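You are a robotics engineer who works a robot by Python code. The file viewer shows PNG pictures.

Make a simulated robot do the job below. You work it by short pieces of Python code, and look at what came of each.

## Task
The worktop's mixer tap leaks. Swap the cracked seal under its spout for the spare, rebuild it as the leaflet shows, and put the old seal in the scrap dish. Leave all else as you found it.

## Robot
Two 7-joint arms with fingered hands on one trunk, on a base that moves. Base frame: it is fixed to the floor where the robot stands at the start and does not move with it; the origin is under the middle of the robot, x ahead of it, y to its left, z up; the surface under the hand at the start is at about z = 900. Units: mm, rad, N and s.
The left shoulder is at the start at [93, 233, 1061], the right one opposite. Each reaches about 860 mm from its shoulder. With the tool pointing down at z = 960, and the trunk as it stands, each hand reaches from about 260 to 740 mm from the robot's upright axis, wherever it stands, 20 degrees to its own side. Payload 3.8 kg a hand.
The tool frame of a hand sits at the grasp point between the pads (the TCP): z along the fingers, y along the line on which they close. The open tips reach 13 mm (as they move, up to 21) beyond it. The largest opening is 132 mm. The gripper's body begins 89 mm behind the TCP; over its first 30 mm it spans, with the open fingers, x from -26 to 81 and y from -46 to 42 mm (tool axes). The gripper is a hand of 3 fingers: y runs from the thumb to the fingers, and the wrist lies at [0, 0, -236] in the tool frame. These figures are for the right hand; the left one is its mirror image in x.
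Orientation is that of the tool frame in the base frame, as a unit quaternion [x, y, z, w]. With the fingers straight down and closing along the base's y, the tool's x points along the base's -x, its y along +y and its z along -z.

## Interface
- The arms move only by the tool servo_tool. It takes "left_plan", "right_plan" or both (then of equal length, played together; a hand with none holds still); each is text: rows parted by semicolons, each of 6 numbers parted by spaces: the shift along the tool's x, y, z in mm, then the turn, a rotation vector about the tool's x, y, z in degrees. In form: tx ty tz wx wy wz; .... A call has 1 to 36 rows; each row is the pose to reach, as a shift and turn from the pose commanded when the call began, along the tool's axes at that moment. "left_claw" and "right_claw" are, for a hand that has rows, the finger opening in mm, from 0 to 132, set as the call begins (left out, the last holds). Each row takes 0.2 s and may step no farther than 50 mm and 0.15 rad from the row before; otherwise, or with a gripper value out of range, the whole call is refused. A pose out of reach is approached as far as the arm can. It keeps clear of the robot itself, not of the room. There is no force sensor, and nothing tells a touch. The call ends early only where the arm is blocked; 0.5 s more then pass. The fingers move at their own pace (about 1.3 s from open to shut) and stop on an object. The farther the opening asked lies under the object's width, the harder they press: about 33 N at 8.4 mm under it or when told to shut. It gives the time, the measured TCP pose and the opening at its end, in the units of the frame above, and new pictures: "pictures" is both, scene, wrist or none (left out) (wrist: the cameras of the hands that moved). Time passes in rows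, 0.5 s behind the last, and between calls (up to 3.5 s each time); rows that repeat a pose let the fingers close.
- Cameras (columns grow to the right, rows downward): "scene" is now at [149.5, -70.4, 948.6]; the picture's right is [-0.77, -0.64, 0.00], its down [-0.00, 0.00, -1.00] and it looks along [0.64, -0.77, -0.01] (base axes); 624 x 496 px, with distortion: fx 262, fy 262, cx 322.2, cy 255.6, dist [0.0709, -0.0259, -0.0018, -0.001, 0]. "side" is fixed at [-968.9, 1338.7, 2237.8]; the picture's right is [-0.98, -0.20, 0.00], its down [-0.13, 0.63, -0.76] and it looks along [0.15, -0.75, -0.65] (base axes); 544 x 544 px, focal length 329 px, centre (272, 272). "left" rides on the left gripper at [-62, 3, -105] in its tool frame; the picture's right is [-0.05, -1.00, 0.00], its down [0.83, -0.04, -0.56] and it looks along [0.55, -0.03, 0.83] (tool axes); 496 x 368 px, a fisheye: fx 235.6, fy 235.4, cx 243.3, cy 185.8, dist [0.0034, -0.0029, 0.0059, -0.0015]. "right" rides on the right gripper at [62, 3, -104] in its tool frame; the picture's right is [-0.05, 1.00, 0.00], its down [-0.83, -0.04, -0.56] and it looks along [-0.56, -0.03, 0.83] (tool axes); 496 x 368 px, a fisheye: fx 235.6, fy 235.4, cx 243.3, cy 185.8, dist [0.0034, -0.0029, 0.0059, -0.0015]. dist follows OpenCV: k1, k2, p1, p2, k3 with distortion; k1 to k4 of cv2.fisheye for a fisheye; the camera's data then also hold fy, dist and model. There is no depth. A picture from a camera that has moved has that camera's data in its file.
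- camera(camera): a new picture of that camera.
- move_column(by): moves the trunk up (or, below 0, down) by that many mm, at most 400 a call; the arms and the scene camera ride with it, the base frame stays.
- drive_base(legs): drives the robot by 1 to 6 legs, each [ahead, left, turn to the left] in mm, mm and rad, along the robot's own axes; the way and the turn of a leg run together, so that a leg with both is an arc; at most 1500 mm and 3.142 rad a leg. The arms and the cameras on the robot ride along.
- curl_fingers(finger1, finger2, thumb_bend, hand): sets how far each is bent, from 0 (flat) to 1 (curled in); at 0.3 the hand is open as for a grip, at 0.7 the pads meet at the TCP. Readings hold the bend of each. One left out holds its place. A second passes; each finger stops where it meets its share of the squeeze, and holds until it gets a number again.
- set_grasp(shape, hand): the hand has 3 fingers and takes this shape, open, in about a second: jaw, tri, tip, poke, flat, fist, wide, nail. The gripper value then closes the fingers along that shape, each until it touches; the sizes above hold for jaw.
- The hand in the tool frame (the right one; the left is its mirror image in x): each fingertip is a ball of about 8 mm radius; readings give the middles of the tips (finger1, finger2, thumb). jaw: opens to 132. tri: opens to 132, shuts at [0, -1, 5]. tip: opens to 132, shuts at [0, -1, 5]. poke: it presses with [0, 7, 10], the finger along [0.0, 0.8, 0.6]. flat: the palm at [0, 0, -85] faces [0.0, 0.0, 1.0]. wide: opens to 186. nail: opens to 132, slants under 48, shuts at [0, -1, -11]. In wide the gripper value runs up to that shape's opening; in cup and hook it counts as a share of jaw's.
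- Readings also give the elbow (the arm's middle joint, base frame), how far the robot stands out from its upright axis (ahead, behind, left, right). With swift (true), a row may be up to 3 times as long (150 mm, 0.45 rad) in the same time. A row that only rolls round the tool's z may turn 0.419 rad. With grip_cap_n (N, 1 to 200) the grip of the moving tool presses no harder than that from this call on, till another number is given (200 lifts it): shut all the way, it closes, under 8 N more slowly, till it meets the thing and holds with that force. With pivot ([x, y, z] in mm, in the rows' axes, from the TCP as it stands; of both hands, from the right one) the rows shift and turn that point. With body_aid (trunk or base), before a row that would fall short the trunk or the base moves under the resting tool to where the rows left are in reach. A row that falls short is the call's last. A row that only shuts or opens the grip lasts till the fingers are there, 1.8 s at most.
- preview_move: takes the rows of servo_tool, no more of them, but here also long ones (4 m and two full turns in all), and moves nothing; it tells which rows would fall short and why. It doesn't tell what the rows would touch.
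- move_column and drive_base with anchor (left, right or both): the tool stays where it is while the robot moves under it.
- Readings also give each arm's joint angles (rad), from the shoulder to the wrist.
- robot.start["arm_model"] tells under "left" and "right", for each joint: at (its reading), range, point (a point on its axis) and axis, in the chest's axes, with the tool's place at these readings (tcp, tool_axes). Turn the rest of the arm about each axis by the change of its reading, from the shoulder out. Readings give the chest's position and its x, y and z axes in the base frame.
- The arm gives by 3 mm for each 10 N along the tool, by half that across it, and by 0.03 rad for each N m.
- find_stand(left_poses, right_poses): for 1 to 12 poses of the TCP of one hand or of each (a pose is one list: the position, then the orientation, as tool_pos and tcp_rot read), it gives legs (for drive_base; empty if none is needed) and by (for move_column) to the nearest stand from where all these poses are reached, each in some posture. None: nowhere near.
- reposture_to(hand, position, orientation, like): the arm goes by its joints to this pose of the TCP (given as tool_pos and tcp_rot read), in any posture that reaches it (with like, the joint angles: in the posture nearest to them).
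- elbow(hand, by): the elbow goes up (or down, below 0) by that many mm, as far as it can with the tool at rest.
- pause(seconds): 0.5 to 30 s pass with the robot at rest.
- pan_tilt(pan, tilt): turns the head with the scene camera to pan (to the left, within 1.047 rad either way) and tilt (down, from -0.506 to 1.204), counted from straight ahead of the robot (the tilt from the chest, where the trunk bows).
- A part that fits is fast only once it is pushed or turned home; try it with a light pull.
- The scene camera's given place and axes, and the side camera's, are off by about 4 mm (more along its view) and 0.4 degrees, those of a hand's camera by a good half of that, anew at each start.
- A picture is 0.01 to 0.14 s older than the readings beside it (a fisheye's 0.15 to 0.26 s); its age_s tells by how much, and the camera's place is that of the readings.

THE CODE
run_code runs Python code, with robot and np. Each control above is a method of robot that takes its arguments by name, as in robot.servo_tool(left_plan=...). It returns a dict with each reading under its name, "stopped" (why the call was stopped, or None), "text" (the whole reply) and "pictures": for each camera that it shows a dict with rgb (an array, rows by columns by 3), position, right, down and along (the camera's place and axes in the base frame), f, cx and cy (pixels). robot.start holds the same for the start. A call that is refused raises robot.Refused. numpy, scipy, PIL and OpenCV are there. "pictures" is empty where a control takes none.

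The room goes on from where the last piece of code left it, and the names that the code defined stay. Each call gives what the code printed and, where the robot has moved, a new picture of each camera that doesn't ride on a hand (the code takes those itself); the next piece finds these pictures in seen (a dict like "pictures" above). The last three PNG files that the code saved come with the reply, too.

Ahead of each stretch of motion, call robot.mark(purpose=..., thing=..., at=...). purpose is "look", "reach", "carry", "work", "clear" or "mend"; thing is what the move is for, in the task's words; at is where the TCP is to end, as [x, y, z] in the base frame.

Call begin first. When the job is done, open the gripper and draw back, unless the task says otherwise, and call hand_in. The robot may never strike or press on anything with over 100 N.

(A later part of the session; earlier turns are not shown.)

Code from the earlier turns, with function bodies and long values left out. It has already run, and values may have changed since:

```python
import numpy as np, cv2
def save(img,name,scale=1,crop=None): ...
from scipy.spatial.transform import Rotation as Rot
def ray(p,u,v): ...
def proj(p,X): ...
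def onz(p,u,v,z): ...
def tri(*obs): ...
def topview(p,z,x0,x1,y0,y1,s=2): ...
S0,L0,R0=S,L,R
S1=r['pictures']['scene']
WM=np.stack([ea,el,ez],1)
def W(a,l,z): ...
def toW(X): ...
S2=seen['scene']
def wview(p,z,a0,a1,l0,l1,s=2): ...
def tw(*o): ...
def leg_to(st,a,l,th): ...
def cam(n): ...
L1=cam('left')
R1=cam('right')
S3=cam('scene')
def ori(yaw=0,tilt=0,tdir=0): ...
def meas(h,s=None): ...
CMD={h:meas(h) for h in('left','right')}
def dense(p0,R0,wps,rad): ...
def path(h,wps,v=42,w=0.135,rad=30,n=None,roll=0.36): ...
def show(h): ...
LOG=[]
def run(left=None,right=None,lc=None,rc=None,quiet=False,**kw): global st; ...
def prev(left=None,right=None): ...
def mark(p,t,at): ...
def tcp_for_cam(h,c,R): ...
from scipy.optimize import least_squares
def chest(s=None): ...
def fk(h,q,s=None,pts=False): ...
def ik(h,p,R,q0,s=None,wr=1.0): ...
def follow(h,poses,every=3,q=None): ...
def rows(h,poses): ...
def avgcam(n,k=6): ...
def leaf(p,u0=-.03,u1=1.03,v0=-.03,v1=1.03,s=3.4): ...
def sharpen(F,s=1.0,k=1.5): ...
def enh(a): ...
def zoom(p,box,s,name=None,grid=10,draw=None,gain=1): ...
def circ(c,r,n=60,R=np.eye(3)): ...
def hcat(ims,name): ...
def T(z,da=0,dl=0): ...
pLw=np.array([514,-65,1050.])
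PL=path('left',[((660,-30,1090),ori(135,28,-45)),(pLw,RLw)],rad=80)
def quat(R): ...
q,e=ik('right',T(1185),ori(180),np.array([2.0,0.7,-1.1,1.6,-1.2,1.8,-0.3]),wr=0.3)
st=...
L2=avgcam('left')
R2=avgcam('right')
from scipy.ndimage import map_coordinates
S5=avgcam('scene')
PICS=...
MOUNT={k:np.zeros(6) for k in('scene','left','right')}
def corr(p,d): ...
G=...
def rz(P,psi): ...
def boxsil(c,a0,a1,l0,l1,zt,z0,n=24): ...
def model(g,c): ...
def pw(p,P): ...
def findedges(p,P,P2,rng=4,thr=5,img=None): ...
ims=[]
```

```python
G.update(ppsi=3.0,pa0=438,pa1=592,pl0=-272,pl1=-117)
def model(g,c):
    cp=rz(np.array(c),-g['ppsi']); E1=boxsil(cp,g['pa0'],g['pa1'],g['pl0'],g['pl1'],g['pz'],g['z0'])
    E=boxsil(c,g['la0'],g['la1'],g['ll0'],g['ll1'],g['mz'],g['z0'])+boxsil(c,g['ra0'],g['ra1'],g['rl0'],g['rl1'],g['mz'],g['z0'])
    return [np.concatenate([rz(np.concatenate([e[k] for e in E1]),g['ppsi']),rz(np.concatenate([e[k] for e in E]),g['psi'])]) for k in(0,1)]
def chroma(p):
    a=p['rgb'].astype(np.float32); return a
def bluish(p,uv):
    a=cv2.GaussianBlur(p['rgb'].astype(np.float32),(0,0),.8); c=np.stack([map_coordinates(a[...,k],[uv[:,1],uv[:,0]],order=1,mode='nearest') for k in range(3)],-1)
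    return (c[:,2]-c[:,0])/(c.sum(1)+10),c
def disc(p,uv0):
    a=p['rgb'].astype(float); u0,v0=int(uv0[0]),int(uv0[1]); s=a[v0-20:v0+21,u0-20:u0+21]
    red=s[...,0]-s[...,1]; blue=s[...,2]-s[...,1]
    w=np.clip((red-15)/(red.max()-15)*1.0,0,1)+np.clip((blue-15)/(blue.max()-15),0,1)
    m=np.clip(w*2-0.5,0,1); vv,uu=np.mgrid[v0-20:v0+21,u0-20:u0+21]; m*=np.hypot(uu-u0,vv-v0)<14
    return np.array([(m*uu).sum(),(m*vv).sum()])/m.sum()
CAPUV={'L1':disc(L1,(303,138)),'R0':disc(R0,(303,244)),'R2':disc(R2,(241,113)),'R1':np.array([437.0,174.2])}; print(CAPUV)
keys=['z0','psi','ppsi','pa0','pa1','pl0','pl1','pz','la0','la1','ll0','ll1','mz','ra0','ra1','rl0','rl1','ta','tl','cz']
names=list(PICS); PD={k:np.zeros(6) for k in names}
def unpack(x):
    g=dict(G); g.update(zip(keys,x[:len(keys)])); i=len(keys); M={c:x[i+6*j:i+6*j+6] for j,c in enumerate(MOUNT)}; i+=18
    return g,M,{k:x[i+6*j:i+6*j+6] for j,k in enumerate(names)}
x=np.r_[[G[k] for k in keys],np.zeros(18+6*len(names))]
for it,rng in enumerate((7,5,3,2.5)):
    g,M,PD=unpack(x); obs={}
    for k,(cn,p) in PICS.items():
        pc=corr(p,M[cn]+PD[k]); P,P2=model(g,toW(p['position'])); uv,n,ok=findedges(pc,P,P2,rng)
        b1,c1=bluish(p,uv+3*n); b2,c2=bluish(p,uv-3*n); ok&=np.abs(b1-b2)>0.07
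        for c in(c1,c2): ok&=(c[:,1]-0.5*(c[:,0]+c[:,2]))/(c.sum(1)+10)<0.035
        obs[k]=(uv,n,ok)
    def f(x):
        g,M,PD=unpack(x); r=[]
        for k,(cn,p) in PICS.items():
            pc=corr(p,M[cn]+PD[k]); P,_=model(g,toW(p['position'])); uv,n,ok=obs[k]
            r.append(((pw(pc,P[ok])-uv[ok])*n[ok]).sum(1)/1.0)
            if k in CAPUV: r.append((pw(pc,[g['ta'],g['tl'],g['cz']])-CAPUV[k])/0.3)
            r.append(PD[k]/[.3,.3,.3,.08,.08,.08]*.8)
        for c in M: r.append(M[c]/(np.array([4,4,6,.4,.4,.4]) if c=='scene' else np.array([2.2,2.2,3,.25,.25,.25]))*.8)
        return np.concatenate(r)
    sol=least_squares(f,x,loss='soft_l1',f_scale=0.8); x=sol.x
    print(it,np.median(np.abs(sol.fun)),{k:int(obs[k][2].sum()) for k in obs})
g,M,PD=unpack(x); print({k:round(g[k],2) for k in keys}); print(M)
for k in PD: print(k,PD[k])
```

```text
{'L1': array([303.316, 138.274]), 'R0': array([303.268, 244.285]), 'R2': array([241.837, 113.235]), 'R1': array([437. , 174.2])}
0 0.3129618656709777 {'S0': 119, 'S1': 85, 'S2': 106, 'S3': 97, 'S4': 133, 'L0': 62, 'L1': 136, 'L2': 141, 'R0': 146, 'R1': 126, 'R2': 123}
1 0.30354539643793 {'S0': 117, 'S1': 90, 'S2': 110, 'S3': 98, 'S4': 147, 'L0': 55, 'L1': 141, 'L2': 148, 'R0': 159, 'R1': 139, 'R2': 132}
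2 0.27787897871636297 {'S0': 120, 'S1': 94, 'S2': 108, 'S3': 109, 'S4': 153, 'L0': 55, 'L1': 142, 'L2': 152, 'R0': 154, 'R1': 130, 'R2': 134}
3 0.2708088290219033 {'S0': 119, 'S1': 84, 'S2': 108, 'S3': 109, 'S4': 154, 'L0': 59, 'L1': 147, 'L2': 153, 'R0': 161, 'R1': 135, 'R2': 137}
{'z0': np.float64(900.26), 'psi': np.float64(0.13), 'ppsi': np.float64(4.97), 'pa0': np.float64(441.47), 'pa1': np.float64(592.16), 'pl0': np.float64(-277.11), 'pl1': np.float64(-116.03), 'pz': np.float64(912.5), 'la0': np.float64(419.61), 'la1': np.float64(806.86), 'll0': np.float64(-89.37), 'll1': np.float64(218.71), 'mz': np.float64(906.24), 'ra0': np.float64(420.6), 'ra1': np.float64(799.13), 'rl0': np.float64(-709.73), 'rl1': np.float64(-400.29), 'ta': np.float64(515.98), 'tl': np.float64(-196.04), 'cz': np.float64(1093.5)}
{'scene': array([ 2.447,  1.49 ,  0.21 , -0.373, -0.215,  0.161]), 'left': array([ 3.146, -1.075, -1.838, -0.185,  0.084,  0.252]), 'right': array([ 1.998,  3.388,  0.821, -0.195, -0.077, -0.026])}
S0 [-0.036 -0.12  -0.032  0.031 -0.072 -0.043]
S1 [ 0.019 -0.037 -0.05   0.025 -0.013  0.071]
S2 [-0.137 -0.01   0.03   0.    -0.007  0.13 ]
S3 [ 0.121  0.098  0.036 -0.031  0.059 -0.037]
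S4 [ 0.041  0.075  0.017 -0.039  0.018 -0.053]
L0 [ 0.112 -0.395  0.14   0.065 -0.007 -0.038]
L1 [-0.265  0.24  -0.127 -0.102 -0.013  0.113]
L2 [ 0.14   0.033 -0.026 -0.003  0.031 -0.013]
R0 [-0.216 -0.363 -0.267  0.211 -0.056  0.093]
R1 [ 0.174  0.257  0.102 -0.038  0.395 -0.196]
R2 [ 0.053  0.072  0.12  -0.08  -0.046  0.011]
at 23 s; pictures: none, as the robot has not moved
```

```python
MOUNT=M; G=g; AX=np.array([g['ta'],g['tl']])
def C(n,k=5): return corr(avgcam(n,k),MOUNT[n])
def tips(h,s=None):
    s=s or st; p,R=meas(h,s); return p+np.array(s[h+'_fingertips'])@R.T
def ball(p,c,r=8,n=40):
    o=toW(p['position']); d=c-o; D=np.linalg.norm(d); d/=D; u=np.cross(d,[0.3,0.2,1]); u/=np.linalg.norm(u); v=np.cross(d,u)
    t=np.linspace(0,2*np.pi,n,endpoint=False); return c-d*r*r/D+r*np.sqrt(1-r*r/D/D)*(np.cos(t)[:,None]*u+np.sin(t)[:,None]*v)
def tipdraw(p,hs=('left','right')): return [(ball(p,c),'red') for h in hs for c in tips(h)]
Sc=corr(S5,MOUNT['scene']);Lc=corr(L2,MOUNT['left']);Rc=corr(R2,MOUNT['right'])
TAP=[(1093,12.5),(1091,14.5),(1074,14.5),(1074,23.5),(1059,23.5),(1012,27),(1000,27),(997,25),(993,25),(939,25),(935,25),(932,25),(914,30)]
td=[(circ(T(z),r),'yellow') for z,r in TAP]
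hcat([zoom(Sc,(250,145,370,375),6,draw=td),zoom(Lc,(200,70,290,320),6,draw=td+tipdraw(Lc))],'a.png')
hcat([zoom(Lc,(80,120,150,200),6,draw=tipdraw(Lc)),zoom(Lc,(340,150,400,200),6,draw=tipdraw(Lc)),zoom(Rc,(90,140,170,200),6,draw=tipdraw(Rc)),zoom(Rc,(340,120,400,200),6,draw=tipdraw(Rc))],'b.png')
hcat([zoom(Sc,(0,190,180,300),6,draw=tipdraw(Sc)),zoom(Sc,(140,0,200,60),6,draw=tipdraw(Sc)),zoom(Sc,(355,0,420,70),6,draw=tipdraw(Sc))],'c.png')
```

```text
at 23 s; pictures: a.png, b.png, c.png
```

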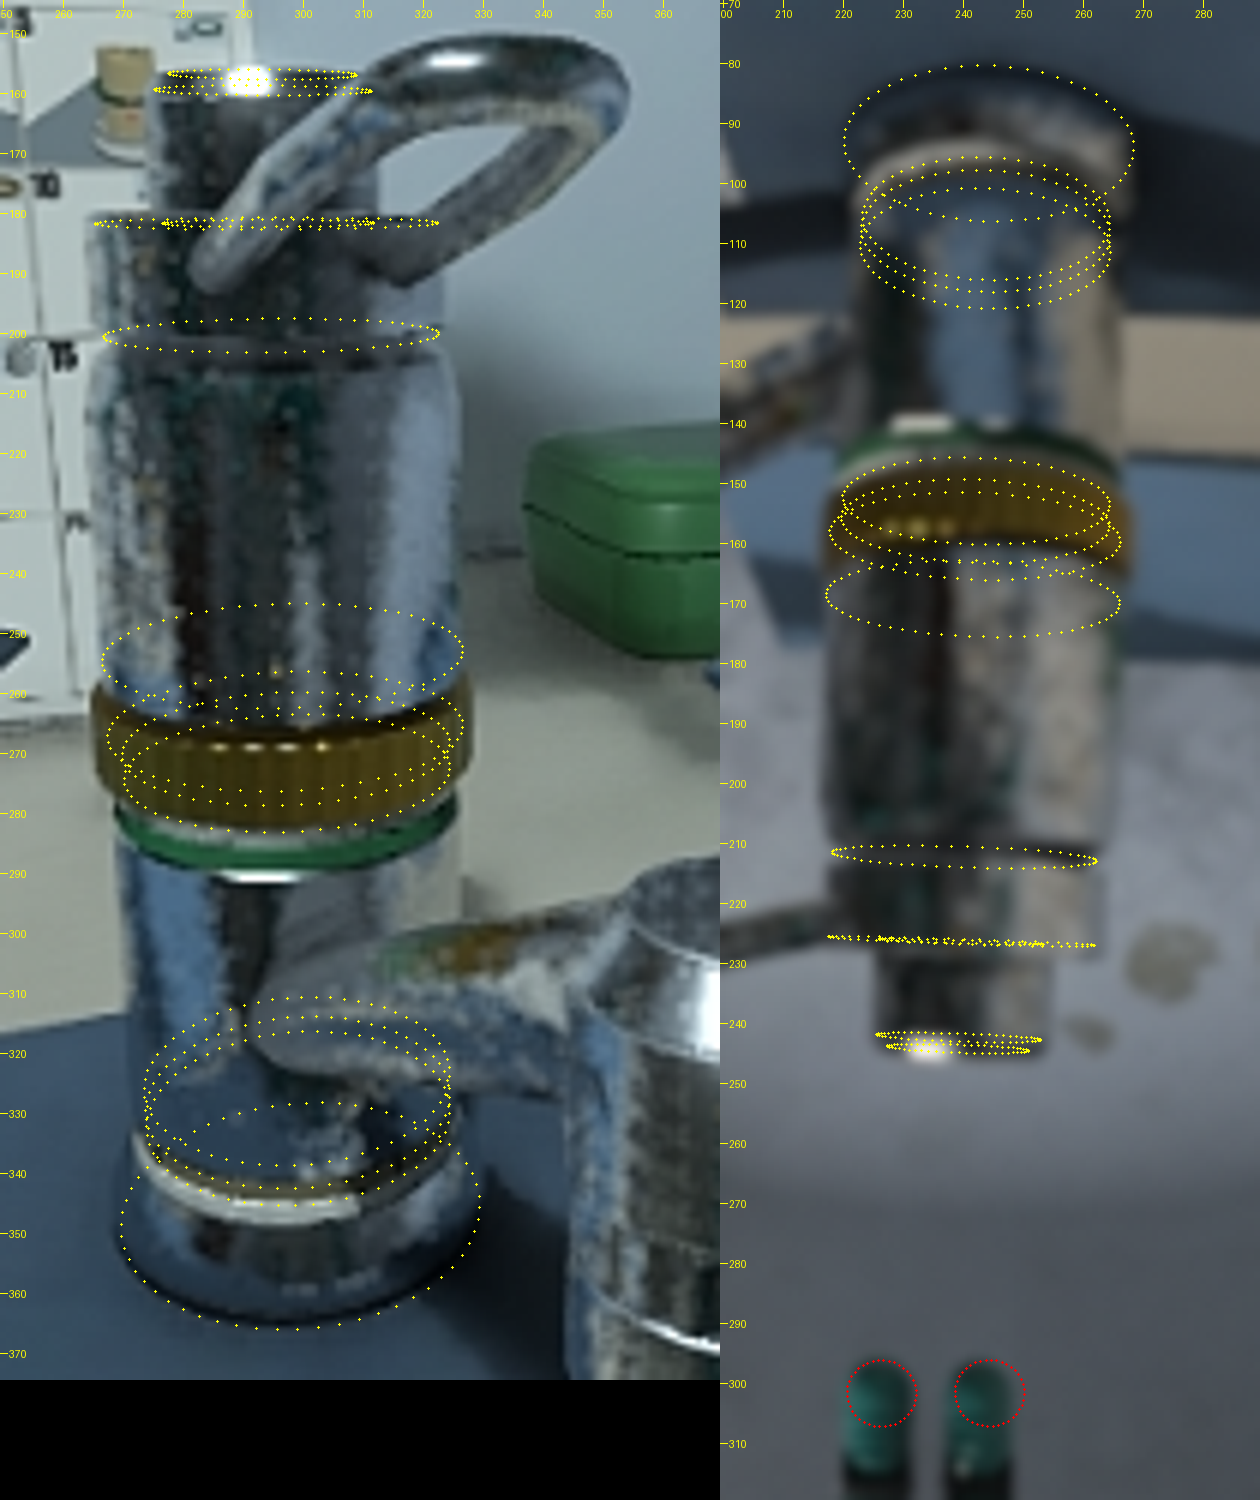

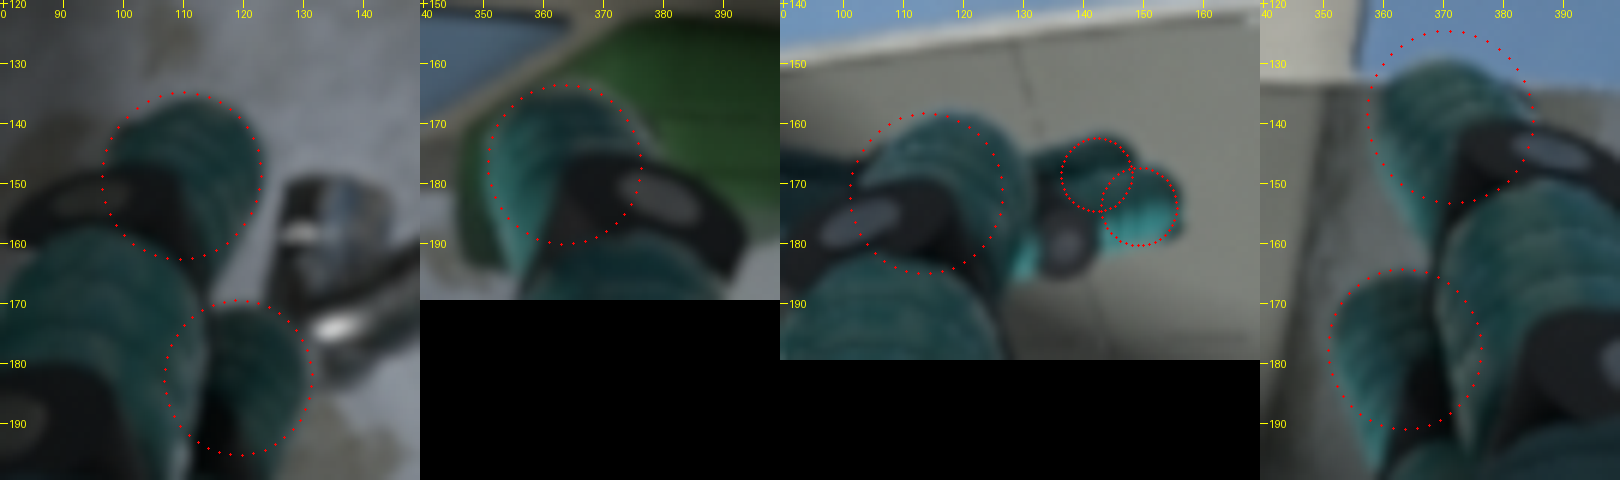

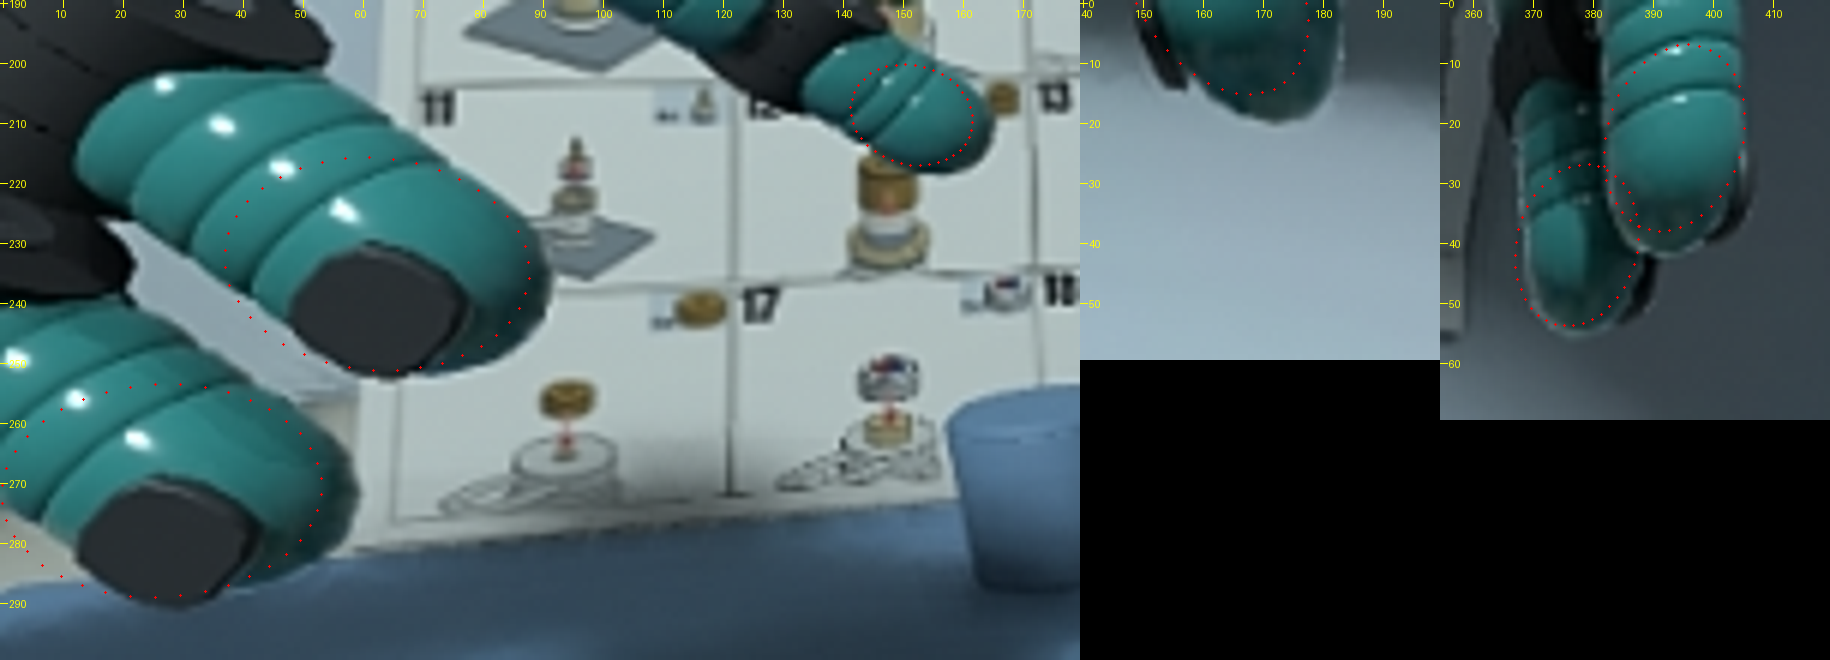

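```python
_run=run
def run(left=None,right=None,lc=None,rc=None,quiet=False,**kw):
    global st
    pl={h:list(p) for h,p in(('left',left),('right',right)) if p is not None}
    N=max(len(p) for p in pl.values())
    for h in pl: pl[h]+= [pl[h][-1]]*(N-len(pl[h]))
    k=int(np.ceil(N/36)); cuts=np.linspace(0,N,k+1).round().astype(int)
    for i in range(k):
        a={h+'_plan':rows(h,pl[h][cuts[i]:cuts[i+1]]) for h in pl}
        if i==0:
            if lc is not None: a['left_claw']=lc
            if rc is not None: a['right_claw']=rc
        st=robot.servo_tool(**a,**kw); LOG.append(st['text'])
        for h in pl: CMD[h]=pl[h][cuts[i+1]-1]
        extra=[x for x in st['text'].split('\n') if not x.startswith(('t:','left_','right_','trunk travel','robot x','stands out','chest ','head pan')) and 'joints allow' not in x]
        if st['stopped'] or extra: print('NOTE',st['stopped'],extra)
        if st['stopped']: raise RuntimeError('stopped: '+str(st['stopped']))
    if not quiet:
        print('t',st['t'],'rows',N)
        for h in pl: show(h)
    return st
mark('reach','index cap of the tap',T(1095))
run(right=path('right',[(T(1112),ori(180))],v=18),rc=50)
print(tips('right'))
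Sc=C('scene');Lc=C('left');Rc=C('right')
TAP=[(1093,13.5),(1091,15.5),(1074.5,15.5),(1074.5,24.5),(1058.5,24.5),(1006.5,28.5),(994.5,28.5),(988.5,26.5),(935.5,26.5),(914,31)]
td=[(circ(T(z),r),'yellow') for z,r in TAP]
hcat([zoom(Sc,(230,90,370,220),6,draw=td[:5]+tipdraw(Sc)),zoom(Lc,(200,190,290,320),6,draw=td[:5]+tipdraw(Lc))],'a.png')
zoom(Rc,(150,70,340,230),6,'b.png',draw=td[:4]+tipdraw(Rc))
```

```text
t 24.4 rows 6
right pos [ 515.5 -195.1 1112.7] err [-0.5  0.9  0.7] rot err(W,deg) [ 0.04 -0.23 -0.05] open 55.2 jaw 
   tips [[12.2, 34.0, 4.8], [-13.1, 34.7, 5.2], [-0.2, -38.9, 4.5]] J [1.902, 0.843, -1.225, 1.698, -1.25, 1.698, -0.272] elbow [ 407. -470. 1302.]
[[ 527.641 -229.106 1107.924]
 [ 502.342 -229.782 1107.424]
 [ 515.309 -156.195 1108.227]]
at 24 s; pictures: scene, side, a.png, b.png
```

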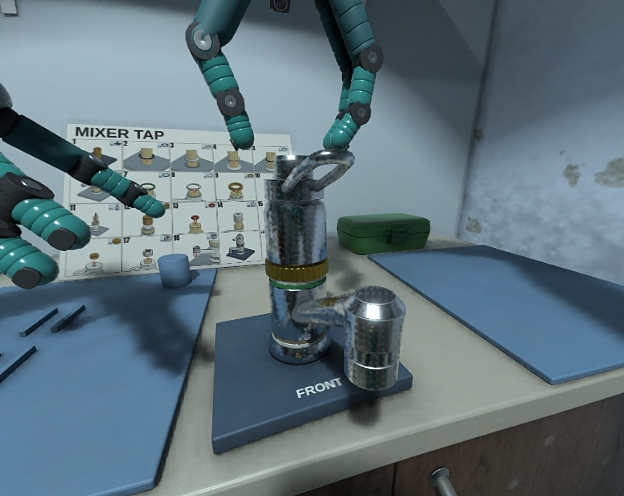

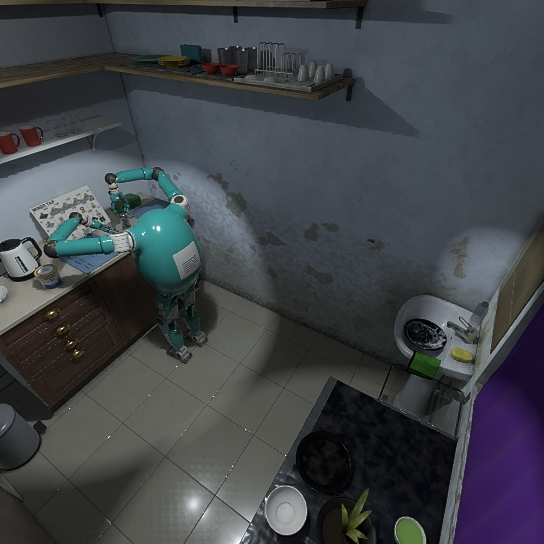

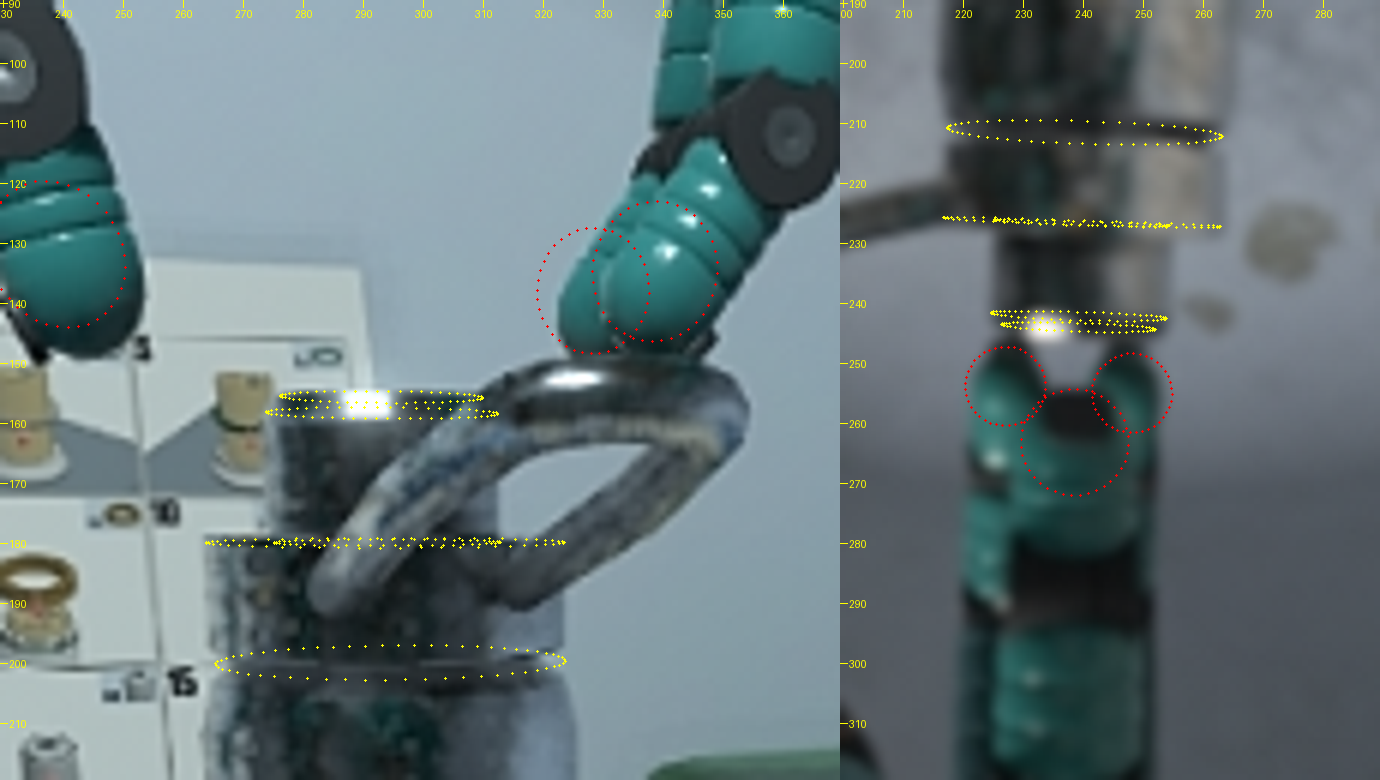

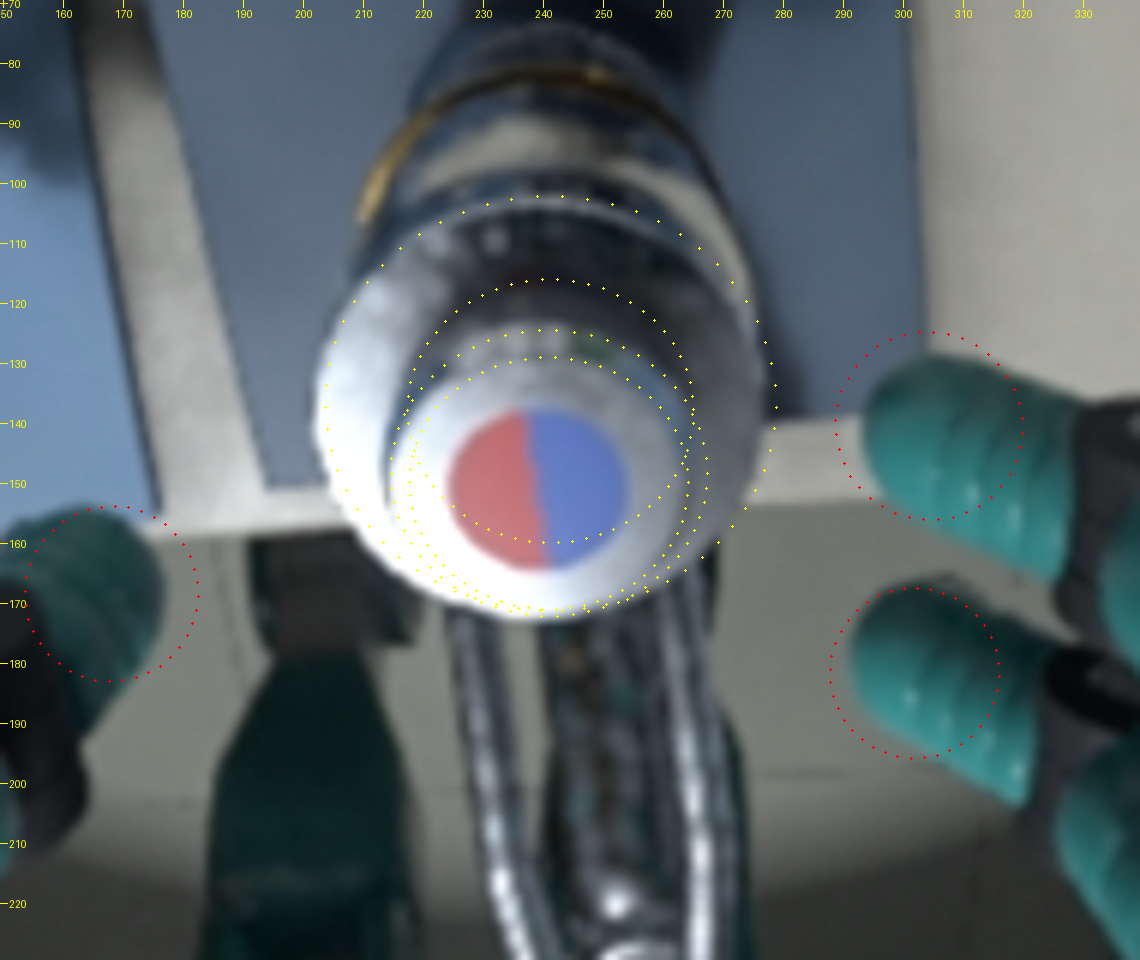

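```python
def hold(h,n=1): return [CMD[h]]*n
run(right=path('right',[(T(1091,0,0),ori(180))],v=12),quiet=True); show('right')
run(right=hold('right'),rc=0,grip_cap_n=25)
def fitc(h,r=None,s=None):
    t=tips(h,s)[:,:2]
    if r is None:
        A=2*(t[1:]-t[0]); b=(t[1:]**2).sum(1)-(t[0]**2).sum(); c=np.linalg.solve(A,b); return np.round(c,2),round(float(np.linalg.norm(t[0]-c))-8,2)
print(tips('right'),fitc('right'))
Sc=C('scene');Lc=C('left');Rc=C('right')
hcat([zoom(Sc,(230,90,370,220),6,draw=tipdraw(Sc)),zoom(Lc,(200,190,290,320),6,draw=tipdraw(Lc))],'a.png')
zoom(Rc,(150,70,340,230),6,'b.png',draw=td[:4]+tipdraw(Rc))
```

```text
right pos [ 516.4 -195.5 1090.3] err [ 0.5  0.6 -0.7] rot err(W,deg) [ 0.04 -0.23  0.06] open 48.7 jaw 
   tips [[11.7, 33.2, 5.0], [-11.6, 32.5, 5.4], [-0.2, -34.5, 3.6]] J [1.868, 0.841, -1.239, 1.724, -1.281, 1.667, -0.265] elbow [ 412. -472. 1290.]
t 27.1 rows 1
right pos [ 516.4 -195.5 1090.8] err [ 0.4  0.5 -0.2] rot err(W,deg) [-0.07 -0.25 -0.05] open 27.1 jaw 
   tips [[12.2, 22.2, 5.4], [-13.0, 23.2, 6.0], [-0.1, -21.8, 4.4]] J [1.869, 0.841, -1.239, 1.724, -1.281, 1.667, -0.265] elbow [ 412. -472. 1290.]
[[ 528.556 -217.729 1085.48 ]
 [ 503.358 -218.706 1084.774]
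 [ 516.294 -173.717 1086.372]] (array([ 515.16, -197.75]), 16.06)
at 27 s; pictures: scene, side, a.png, b.png
```

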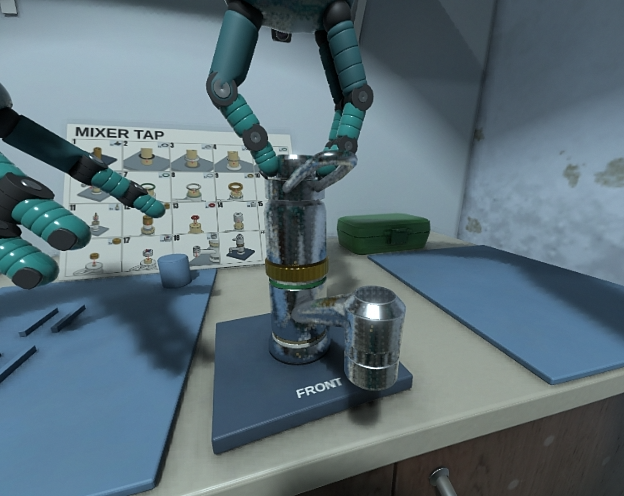

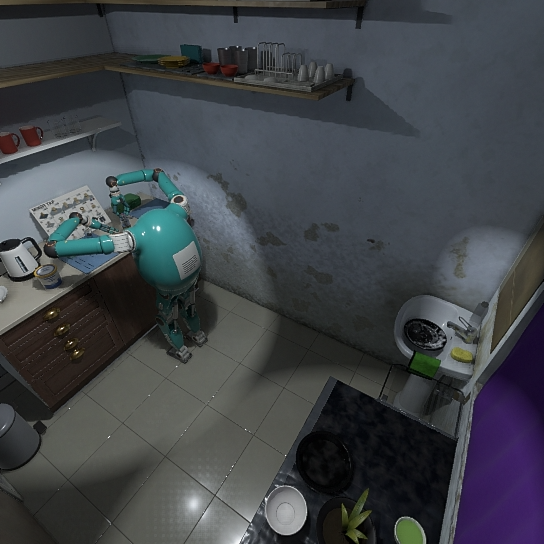

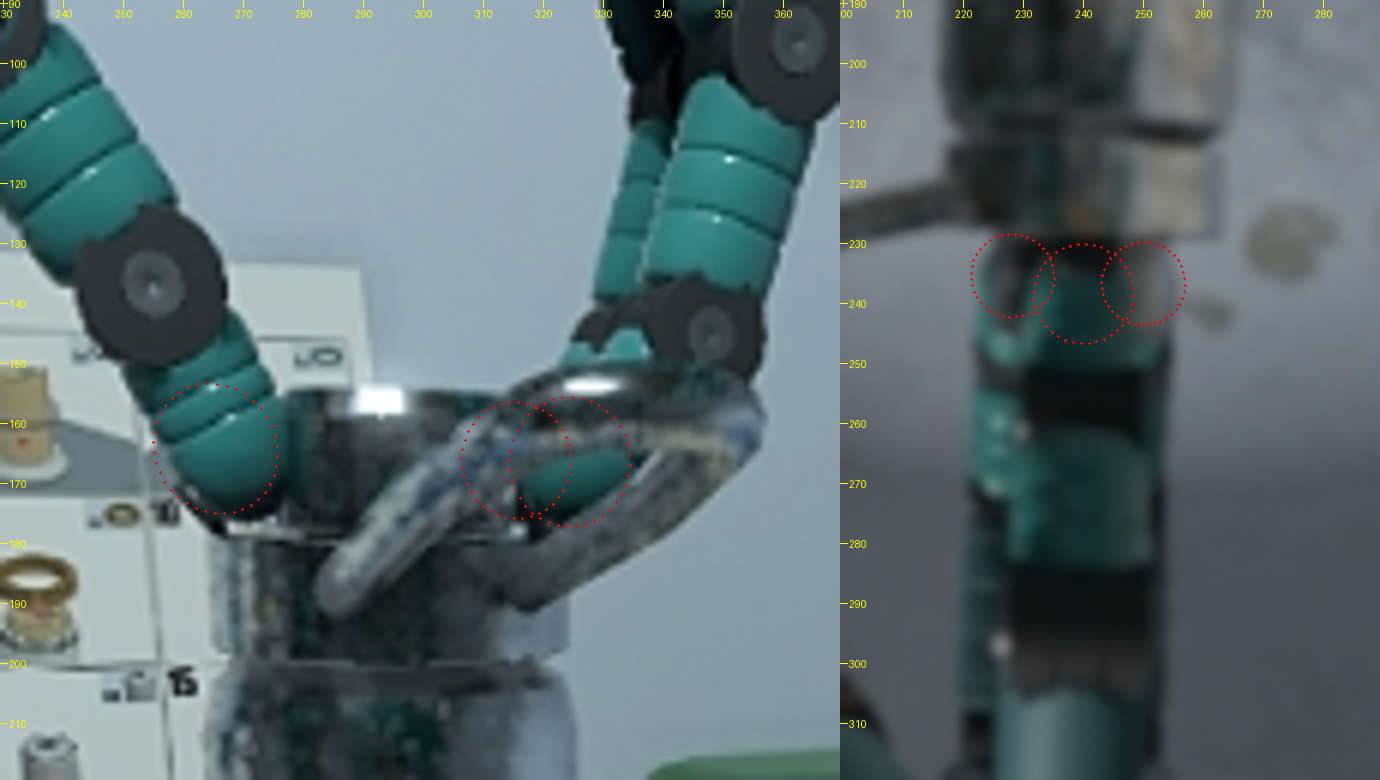

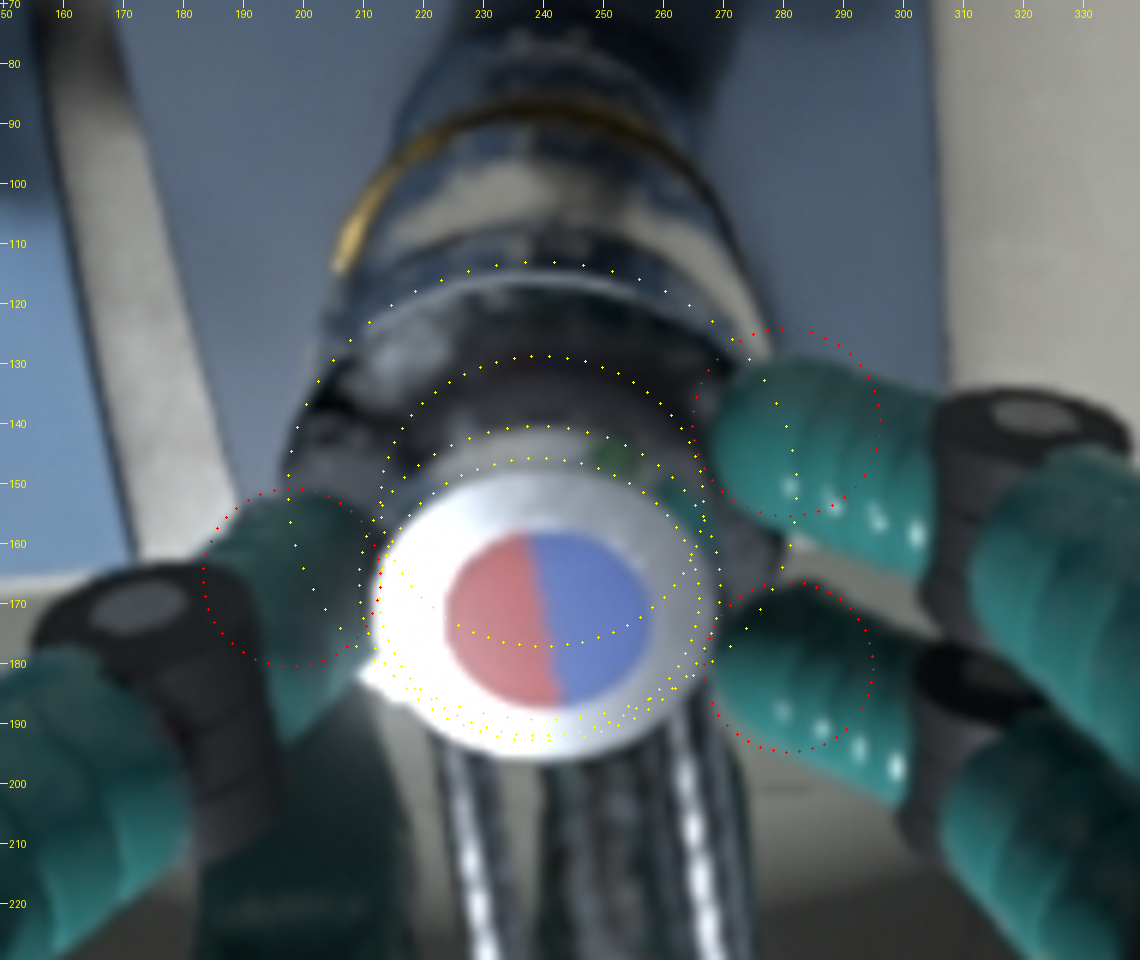

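```python
REC={}
REC['cap_pick']=dict(cmd=CMD['right'],meas=meas('right'),tips=st['right_fingertips'],R=Rc,S=Sc,L=Lc)
mark('carry','index cap of the tap',T(1125))
run(right=path('right',[(T(1103),None,4),(T(1125),None,12)]))
def look3(zs=(230,70,370,220),zl=(200,190,290,320),zr=(150,70,340,230),ds=None,dl=None,dr=None):
    global Sc,Lc,Rc
    Sc=C('scene');Lc=C('left');Rc=C('right')
    hcat([zoom(Sc,zs,6,draw=ds),zoom(Lc,zl,6,draw=dl)],'a.png')
    if zr: zoom(Rc,zr,5,'b.png',draw=dr)
look3()
```

```text
t 28.7 rows 6
right pos [ 514.1 -195.9 1124. ] err [-1.9  0.1 -1. ] rot err(W,deg) [ 0.04 -0.23 -0.05] open 25.0 jaw 
   tips [[11.7, 19.1, 4.9], [-11.5, 18.5, 4.6], [-0.1, -19.0, 3.3]] J [1.918, 0.843, -1.208, 1.681, -1.234, 1.724, -0.279] elbow [ 410. -469. 1305.]
at 29 s; pictures: scene, side, a.png, b.png
```

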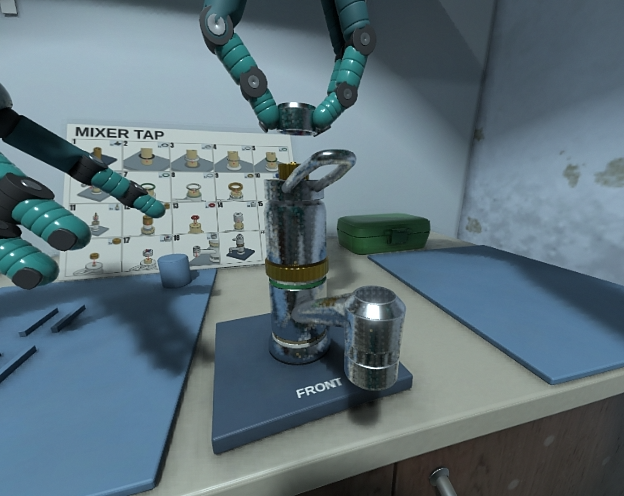

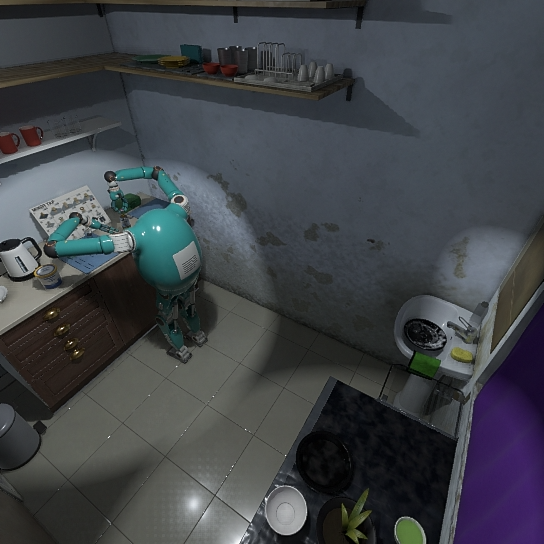

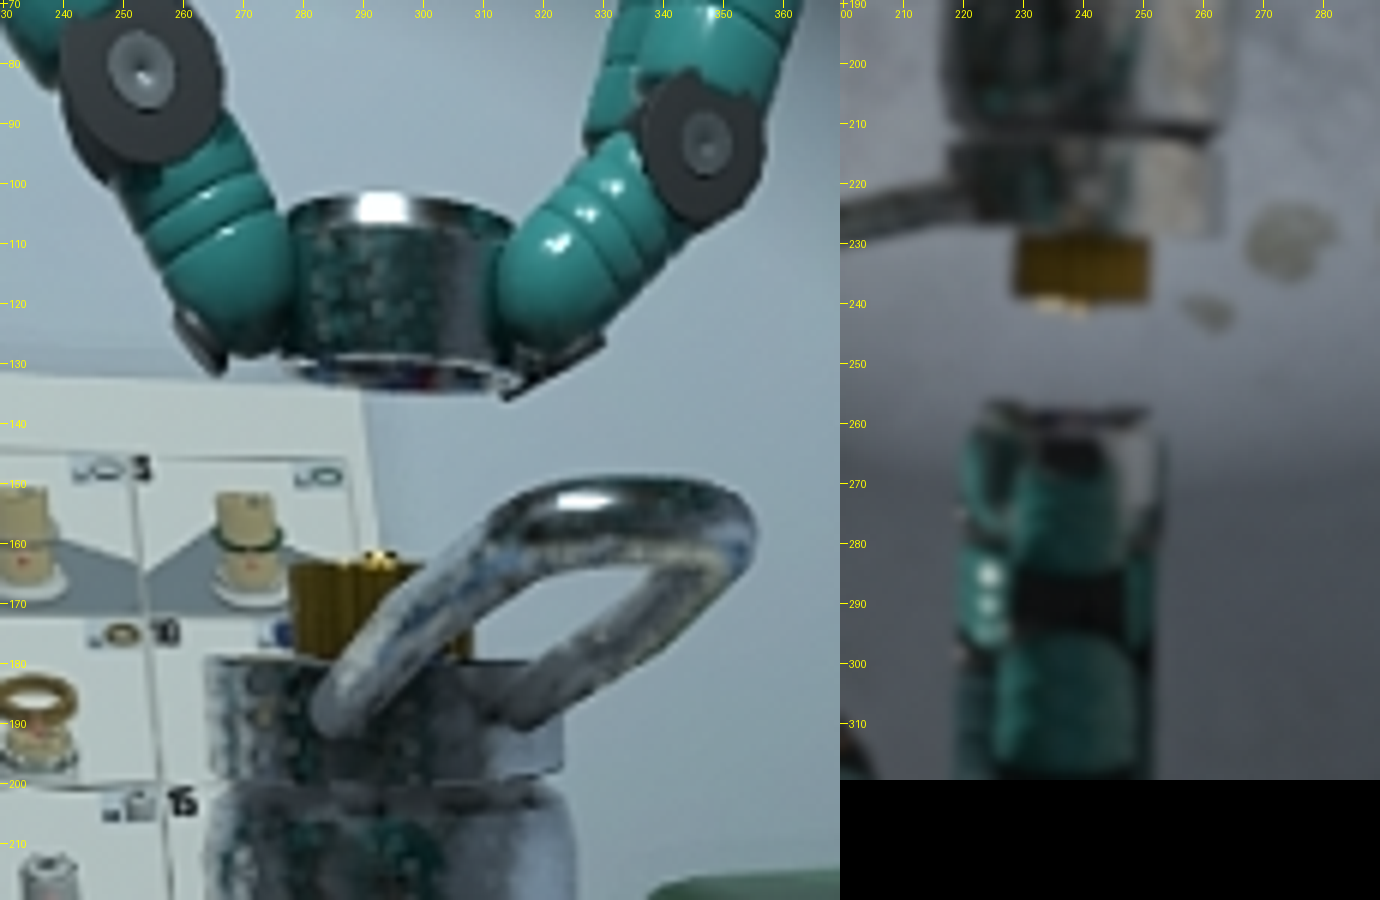

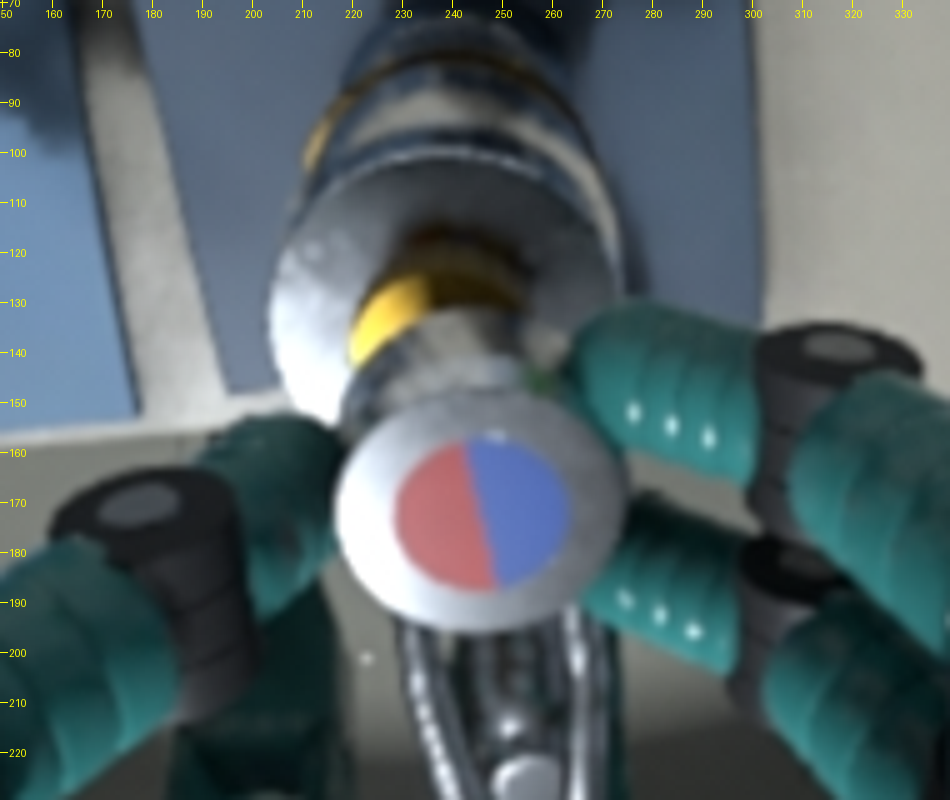

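```python
def zat(p,u,v,c,r=0):
    """height at which the pixel ray meets the near side of a vertical cylinder (r=0: passes its axis)"""
    o,d=ray(p,u,v); o=toW(o); d=toW(d); n=np.linalg.norm(d[:2]); t=((np.array(c)-o[:2])@d[:2])/n**2
    m=np.linalg.norm(o[:2]+t*d[:2]-c); t-=np.sqrt(max(r*r-m*m,0))/n
    return round(float(o[2]+t*d[2]),1)
def lat(p,u,v,c):
    o,d=ray(p,u,v); o=toW(o); d=toW(d)[:2]; d/=np.linalg.norm(d); e=np.array(c)-o[:2]
    return round(float(-(d[0]*e[1]-d[1]*e[0])),2)
c=np.array([514.1,-197.9])
print('cap bottom',zat(Sc,295,128.5,c,15),zat(Sc,297,135,c,-0)-0,'top',zat(Sc,294,101.5,c,14))
print('nail',zat(Sc,266,132,(514,-177)))
print('nut top',zat(Sc,285,163.2,AX,12),zat(Lc,245,240,AX,12),'hub',zat(Sc,270,179.3,AX,24),zat(Lc,245,228.5,AX,24))
print('nut edges',lat(Sc,277.7,168,AX),lat(Sc,308.3,176,AX),lat(Lc,228.3,235,AX),lat(Lc,251,235,AX))
print('hub edges',lat(Sc,263.6,185,AX),lat(Sc,323.5,194,AX),lat(Lc,217,216,AX),lat(Lc,263.5,222,AX))
```

```text
cap bottom 1110.2 1107.8 top 1127.2
nail 1109.0
nut top 1087.1 1087.9 hub 1075.4 1076.3
nut edges 12.92 -11.78 -11.89 12.13
hub edges 25.06 -24.35 -24.63 24.99
at 29 s; pictures: none, as the robot has not moved
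```

```python
SL={'cap':np.array([480,-455.]),'tnut':np.array([480,-535.]),'lever':np.array([665,-455.]),'dome':np.array([590,-550.])}
def at(k,z,da=0,dl=0): return np.array([SL[k][0]+da,SL[k][1]+dl,z])
mark('carry','index cap of the tap',at('cap',922))
P=path('right',[(T(1135,-10,-110),None),(at('cap',1010),None),(at('cap',934),None,30),(at('cap',922),None,6)],rad=60)
prev(right=P)
run(right=P)
Sc=C('scene');Rc=C('right'); 
u,v=pw(Sc,at('cap',915)).astype(int); print(u,v)
hcat([zoom(Sc,(u-50,v-50,u+50,v+30),7),zoom(Rc,(170,100,320,220),5)],'a.png')
```

```text
13 rows: every row is in reach
right fingertips at the last pose, as now bent (base frame): [[297.0, -615.0, 917.0], [274.0, -607.0, 917.0], [299.0, -575.0, 919.0]]
t 31.8 rows 13
right pos [ 480.  -453.8  922.1] err [-0.   1.2  0.1] rot err(W,deg) [-0.13  0.09  0.06] open 24.0 jaw 
   tips [[11.9, 19.9, 5.3], [-11.9, 20.0, 5.0], [0.5, -18.8, 2.2]] J [1.349, 1.489, -1.335, 2.044, -1.536, 1.321, -0.719] elbow [ 268. -649. 1231.]
534 327
at 32 s; pictures: scene, side, a.png
```

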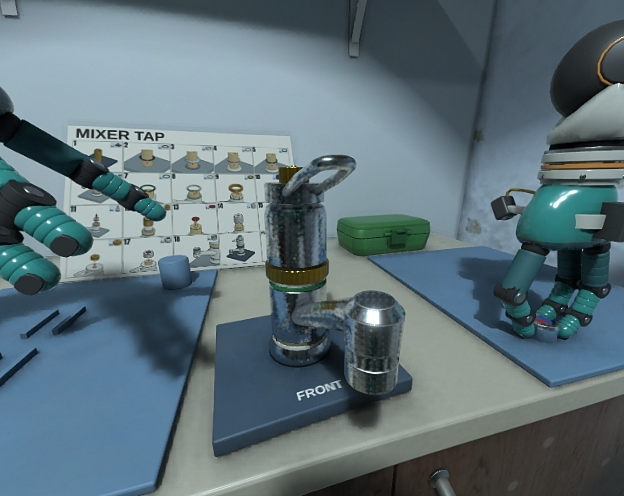

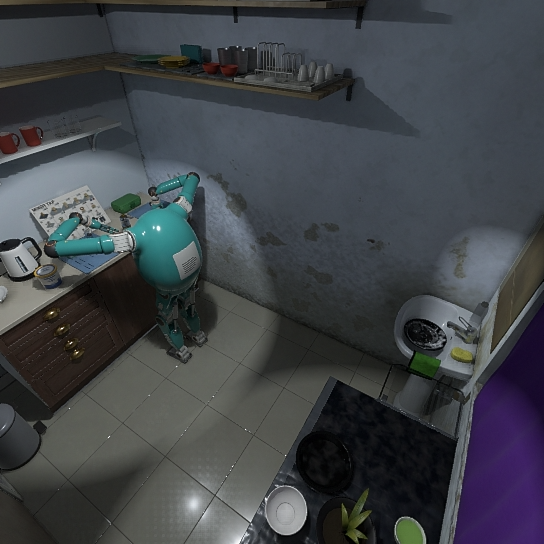

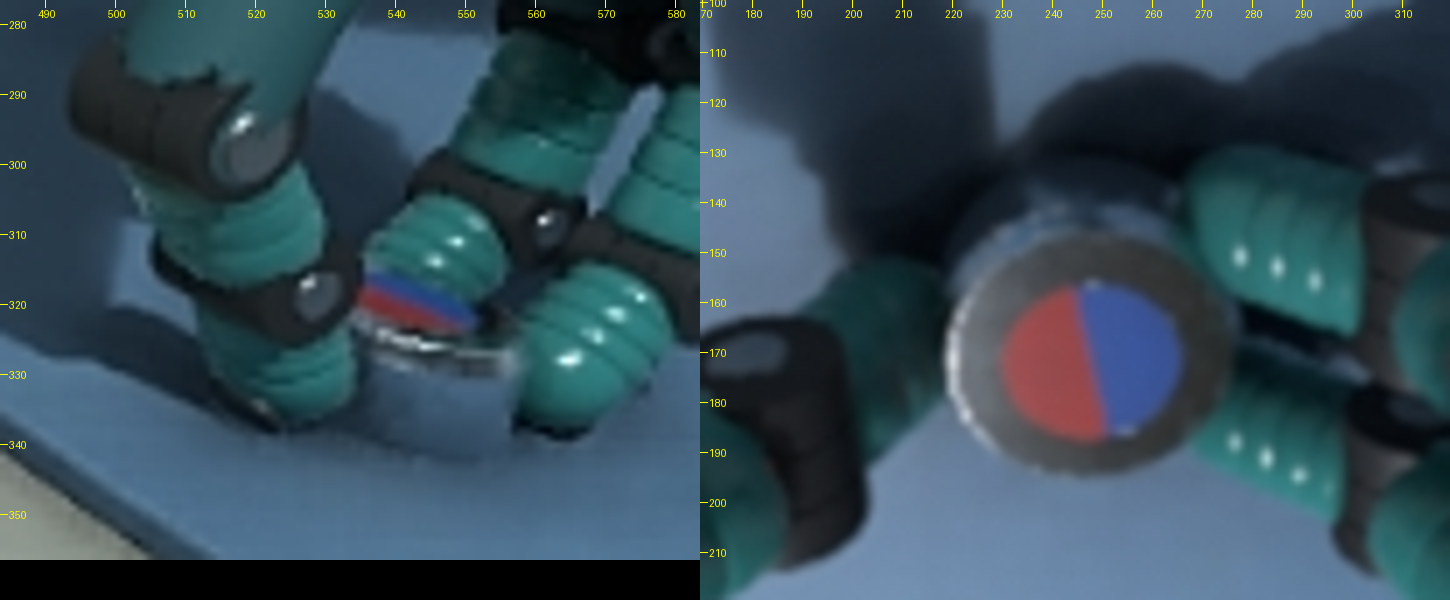

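```python
mark('clear','index cap of the tap',at('cap',950))
run(right=[(at('cap',921),ori(180))],quiet=True)
run(right=hold('right',2),rc=42,grip_cap_n=200)
REC['cap_down']=dict(cmd=CMD['right'],meas=meas('right'),R=C('right'))
def onax(z,yaw,yc=2.0,xc=0,ax=None):
    R=ori(yaw); c=np.array([*(AX if ax is None else ax),z]); return (c-R@[xc,yc,0],R)
mark('reach','thumb nut of the tap',T(1091))
P=path('right',[(at('cap',975),ori(180),25),(np.array([490,-400,1120]),ori(115)),(T(1140,0,-40),ori(30)),onax(1108,8)+(14,)],rad=45)
prev(right=P); follow('right',P,6)
zoom(REC['cap_down']['R'],(170,100,320,220),5,'a.png')
```

```text
t 34.1 rows 2
right pos [ 481.2 -454.7  922.2] err [1.2 0.3 1.2] rot err(W,deg) [-0.25  0.07  0.06] open 37.6 jaw 
   tips [[11.7, 25.8, 4.6], [-12.7, 25.9, 5.2], [0.3, -24.9, 2.7]] J [1.347, 1.491, -1.335, 2.046, -1.538, 1.321, -0.719] elbow [ 268. -649. 1231.]
26 rows: every row is in reach
right fingertips at the last pose, as now bent (base frame): [[409.0, -337.0, 1103.0], [433.0, -342.0, 1103.0], [410.0, -390.0, 1105.0]]
0 [ 1.37  1.5  -1.32  2.05 -1.51  1.34 -0.72] 0.0 [ 266. -653. 1236.]
6 [ 1.61  1.49 -1.23  2.01 -1.3   1.58 -0.1 ] 0.0 [ 275. -639. 1275.]
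12 [ 1.83  1.34 -1.25  1.91 -1.18  1.71  0.83] 0.0 [ 313. -602. 1307.]
18 [ 1.98  1.1  -1.35  1.79 -1.14  1.66  1.77] 0.0 [ 360. -538. 1332.]
24 [ 2.06  0.89 -1.46  1.7  -1.13  1.55  2.6 ] 0.0 [ 389. -474. 1344.]
25 [ 2.06  0.88 -1.48  1.7  -1.13  1.53  2.66] 0.0 [ 391. -469. 1343.]
at 34 s; pictures: scene, side, a.png
```

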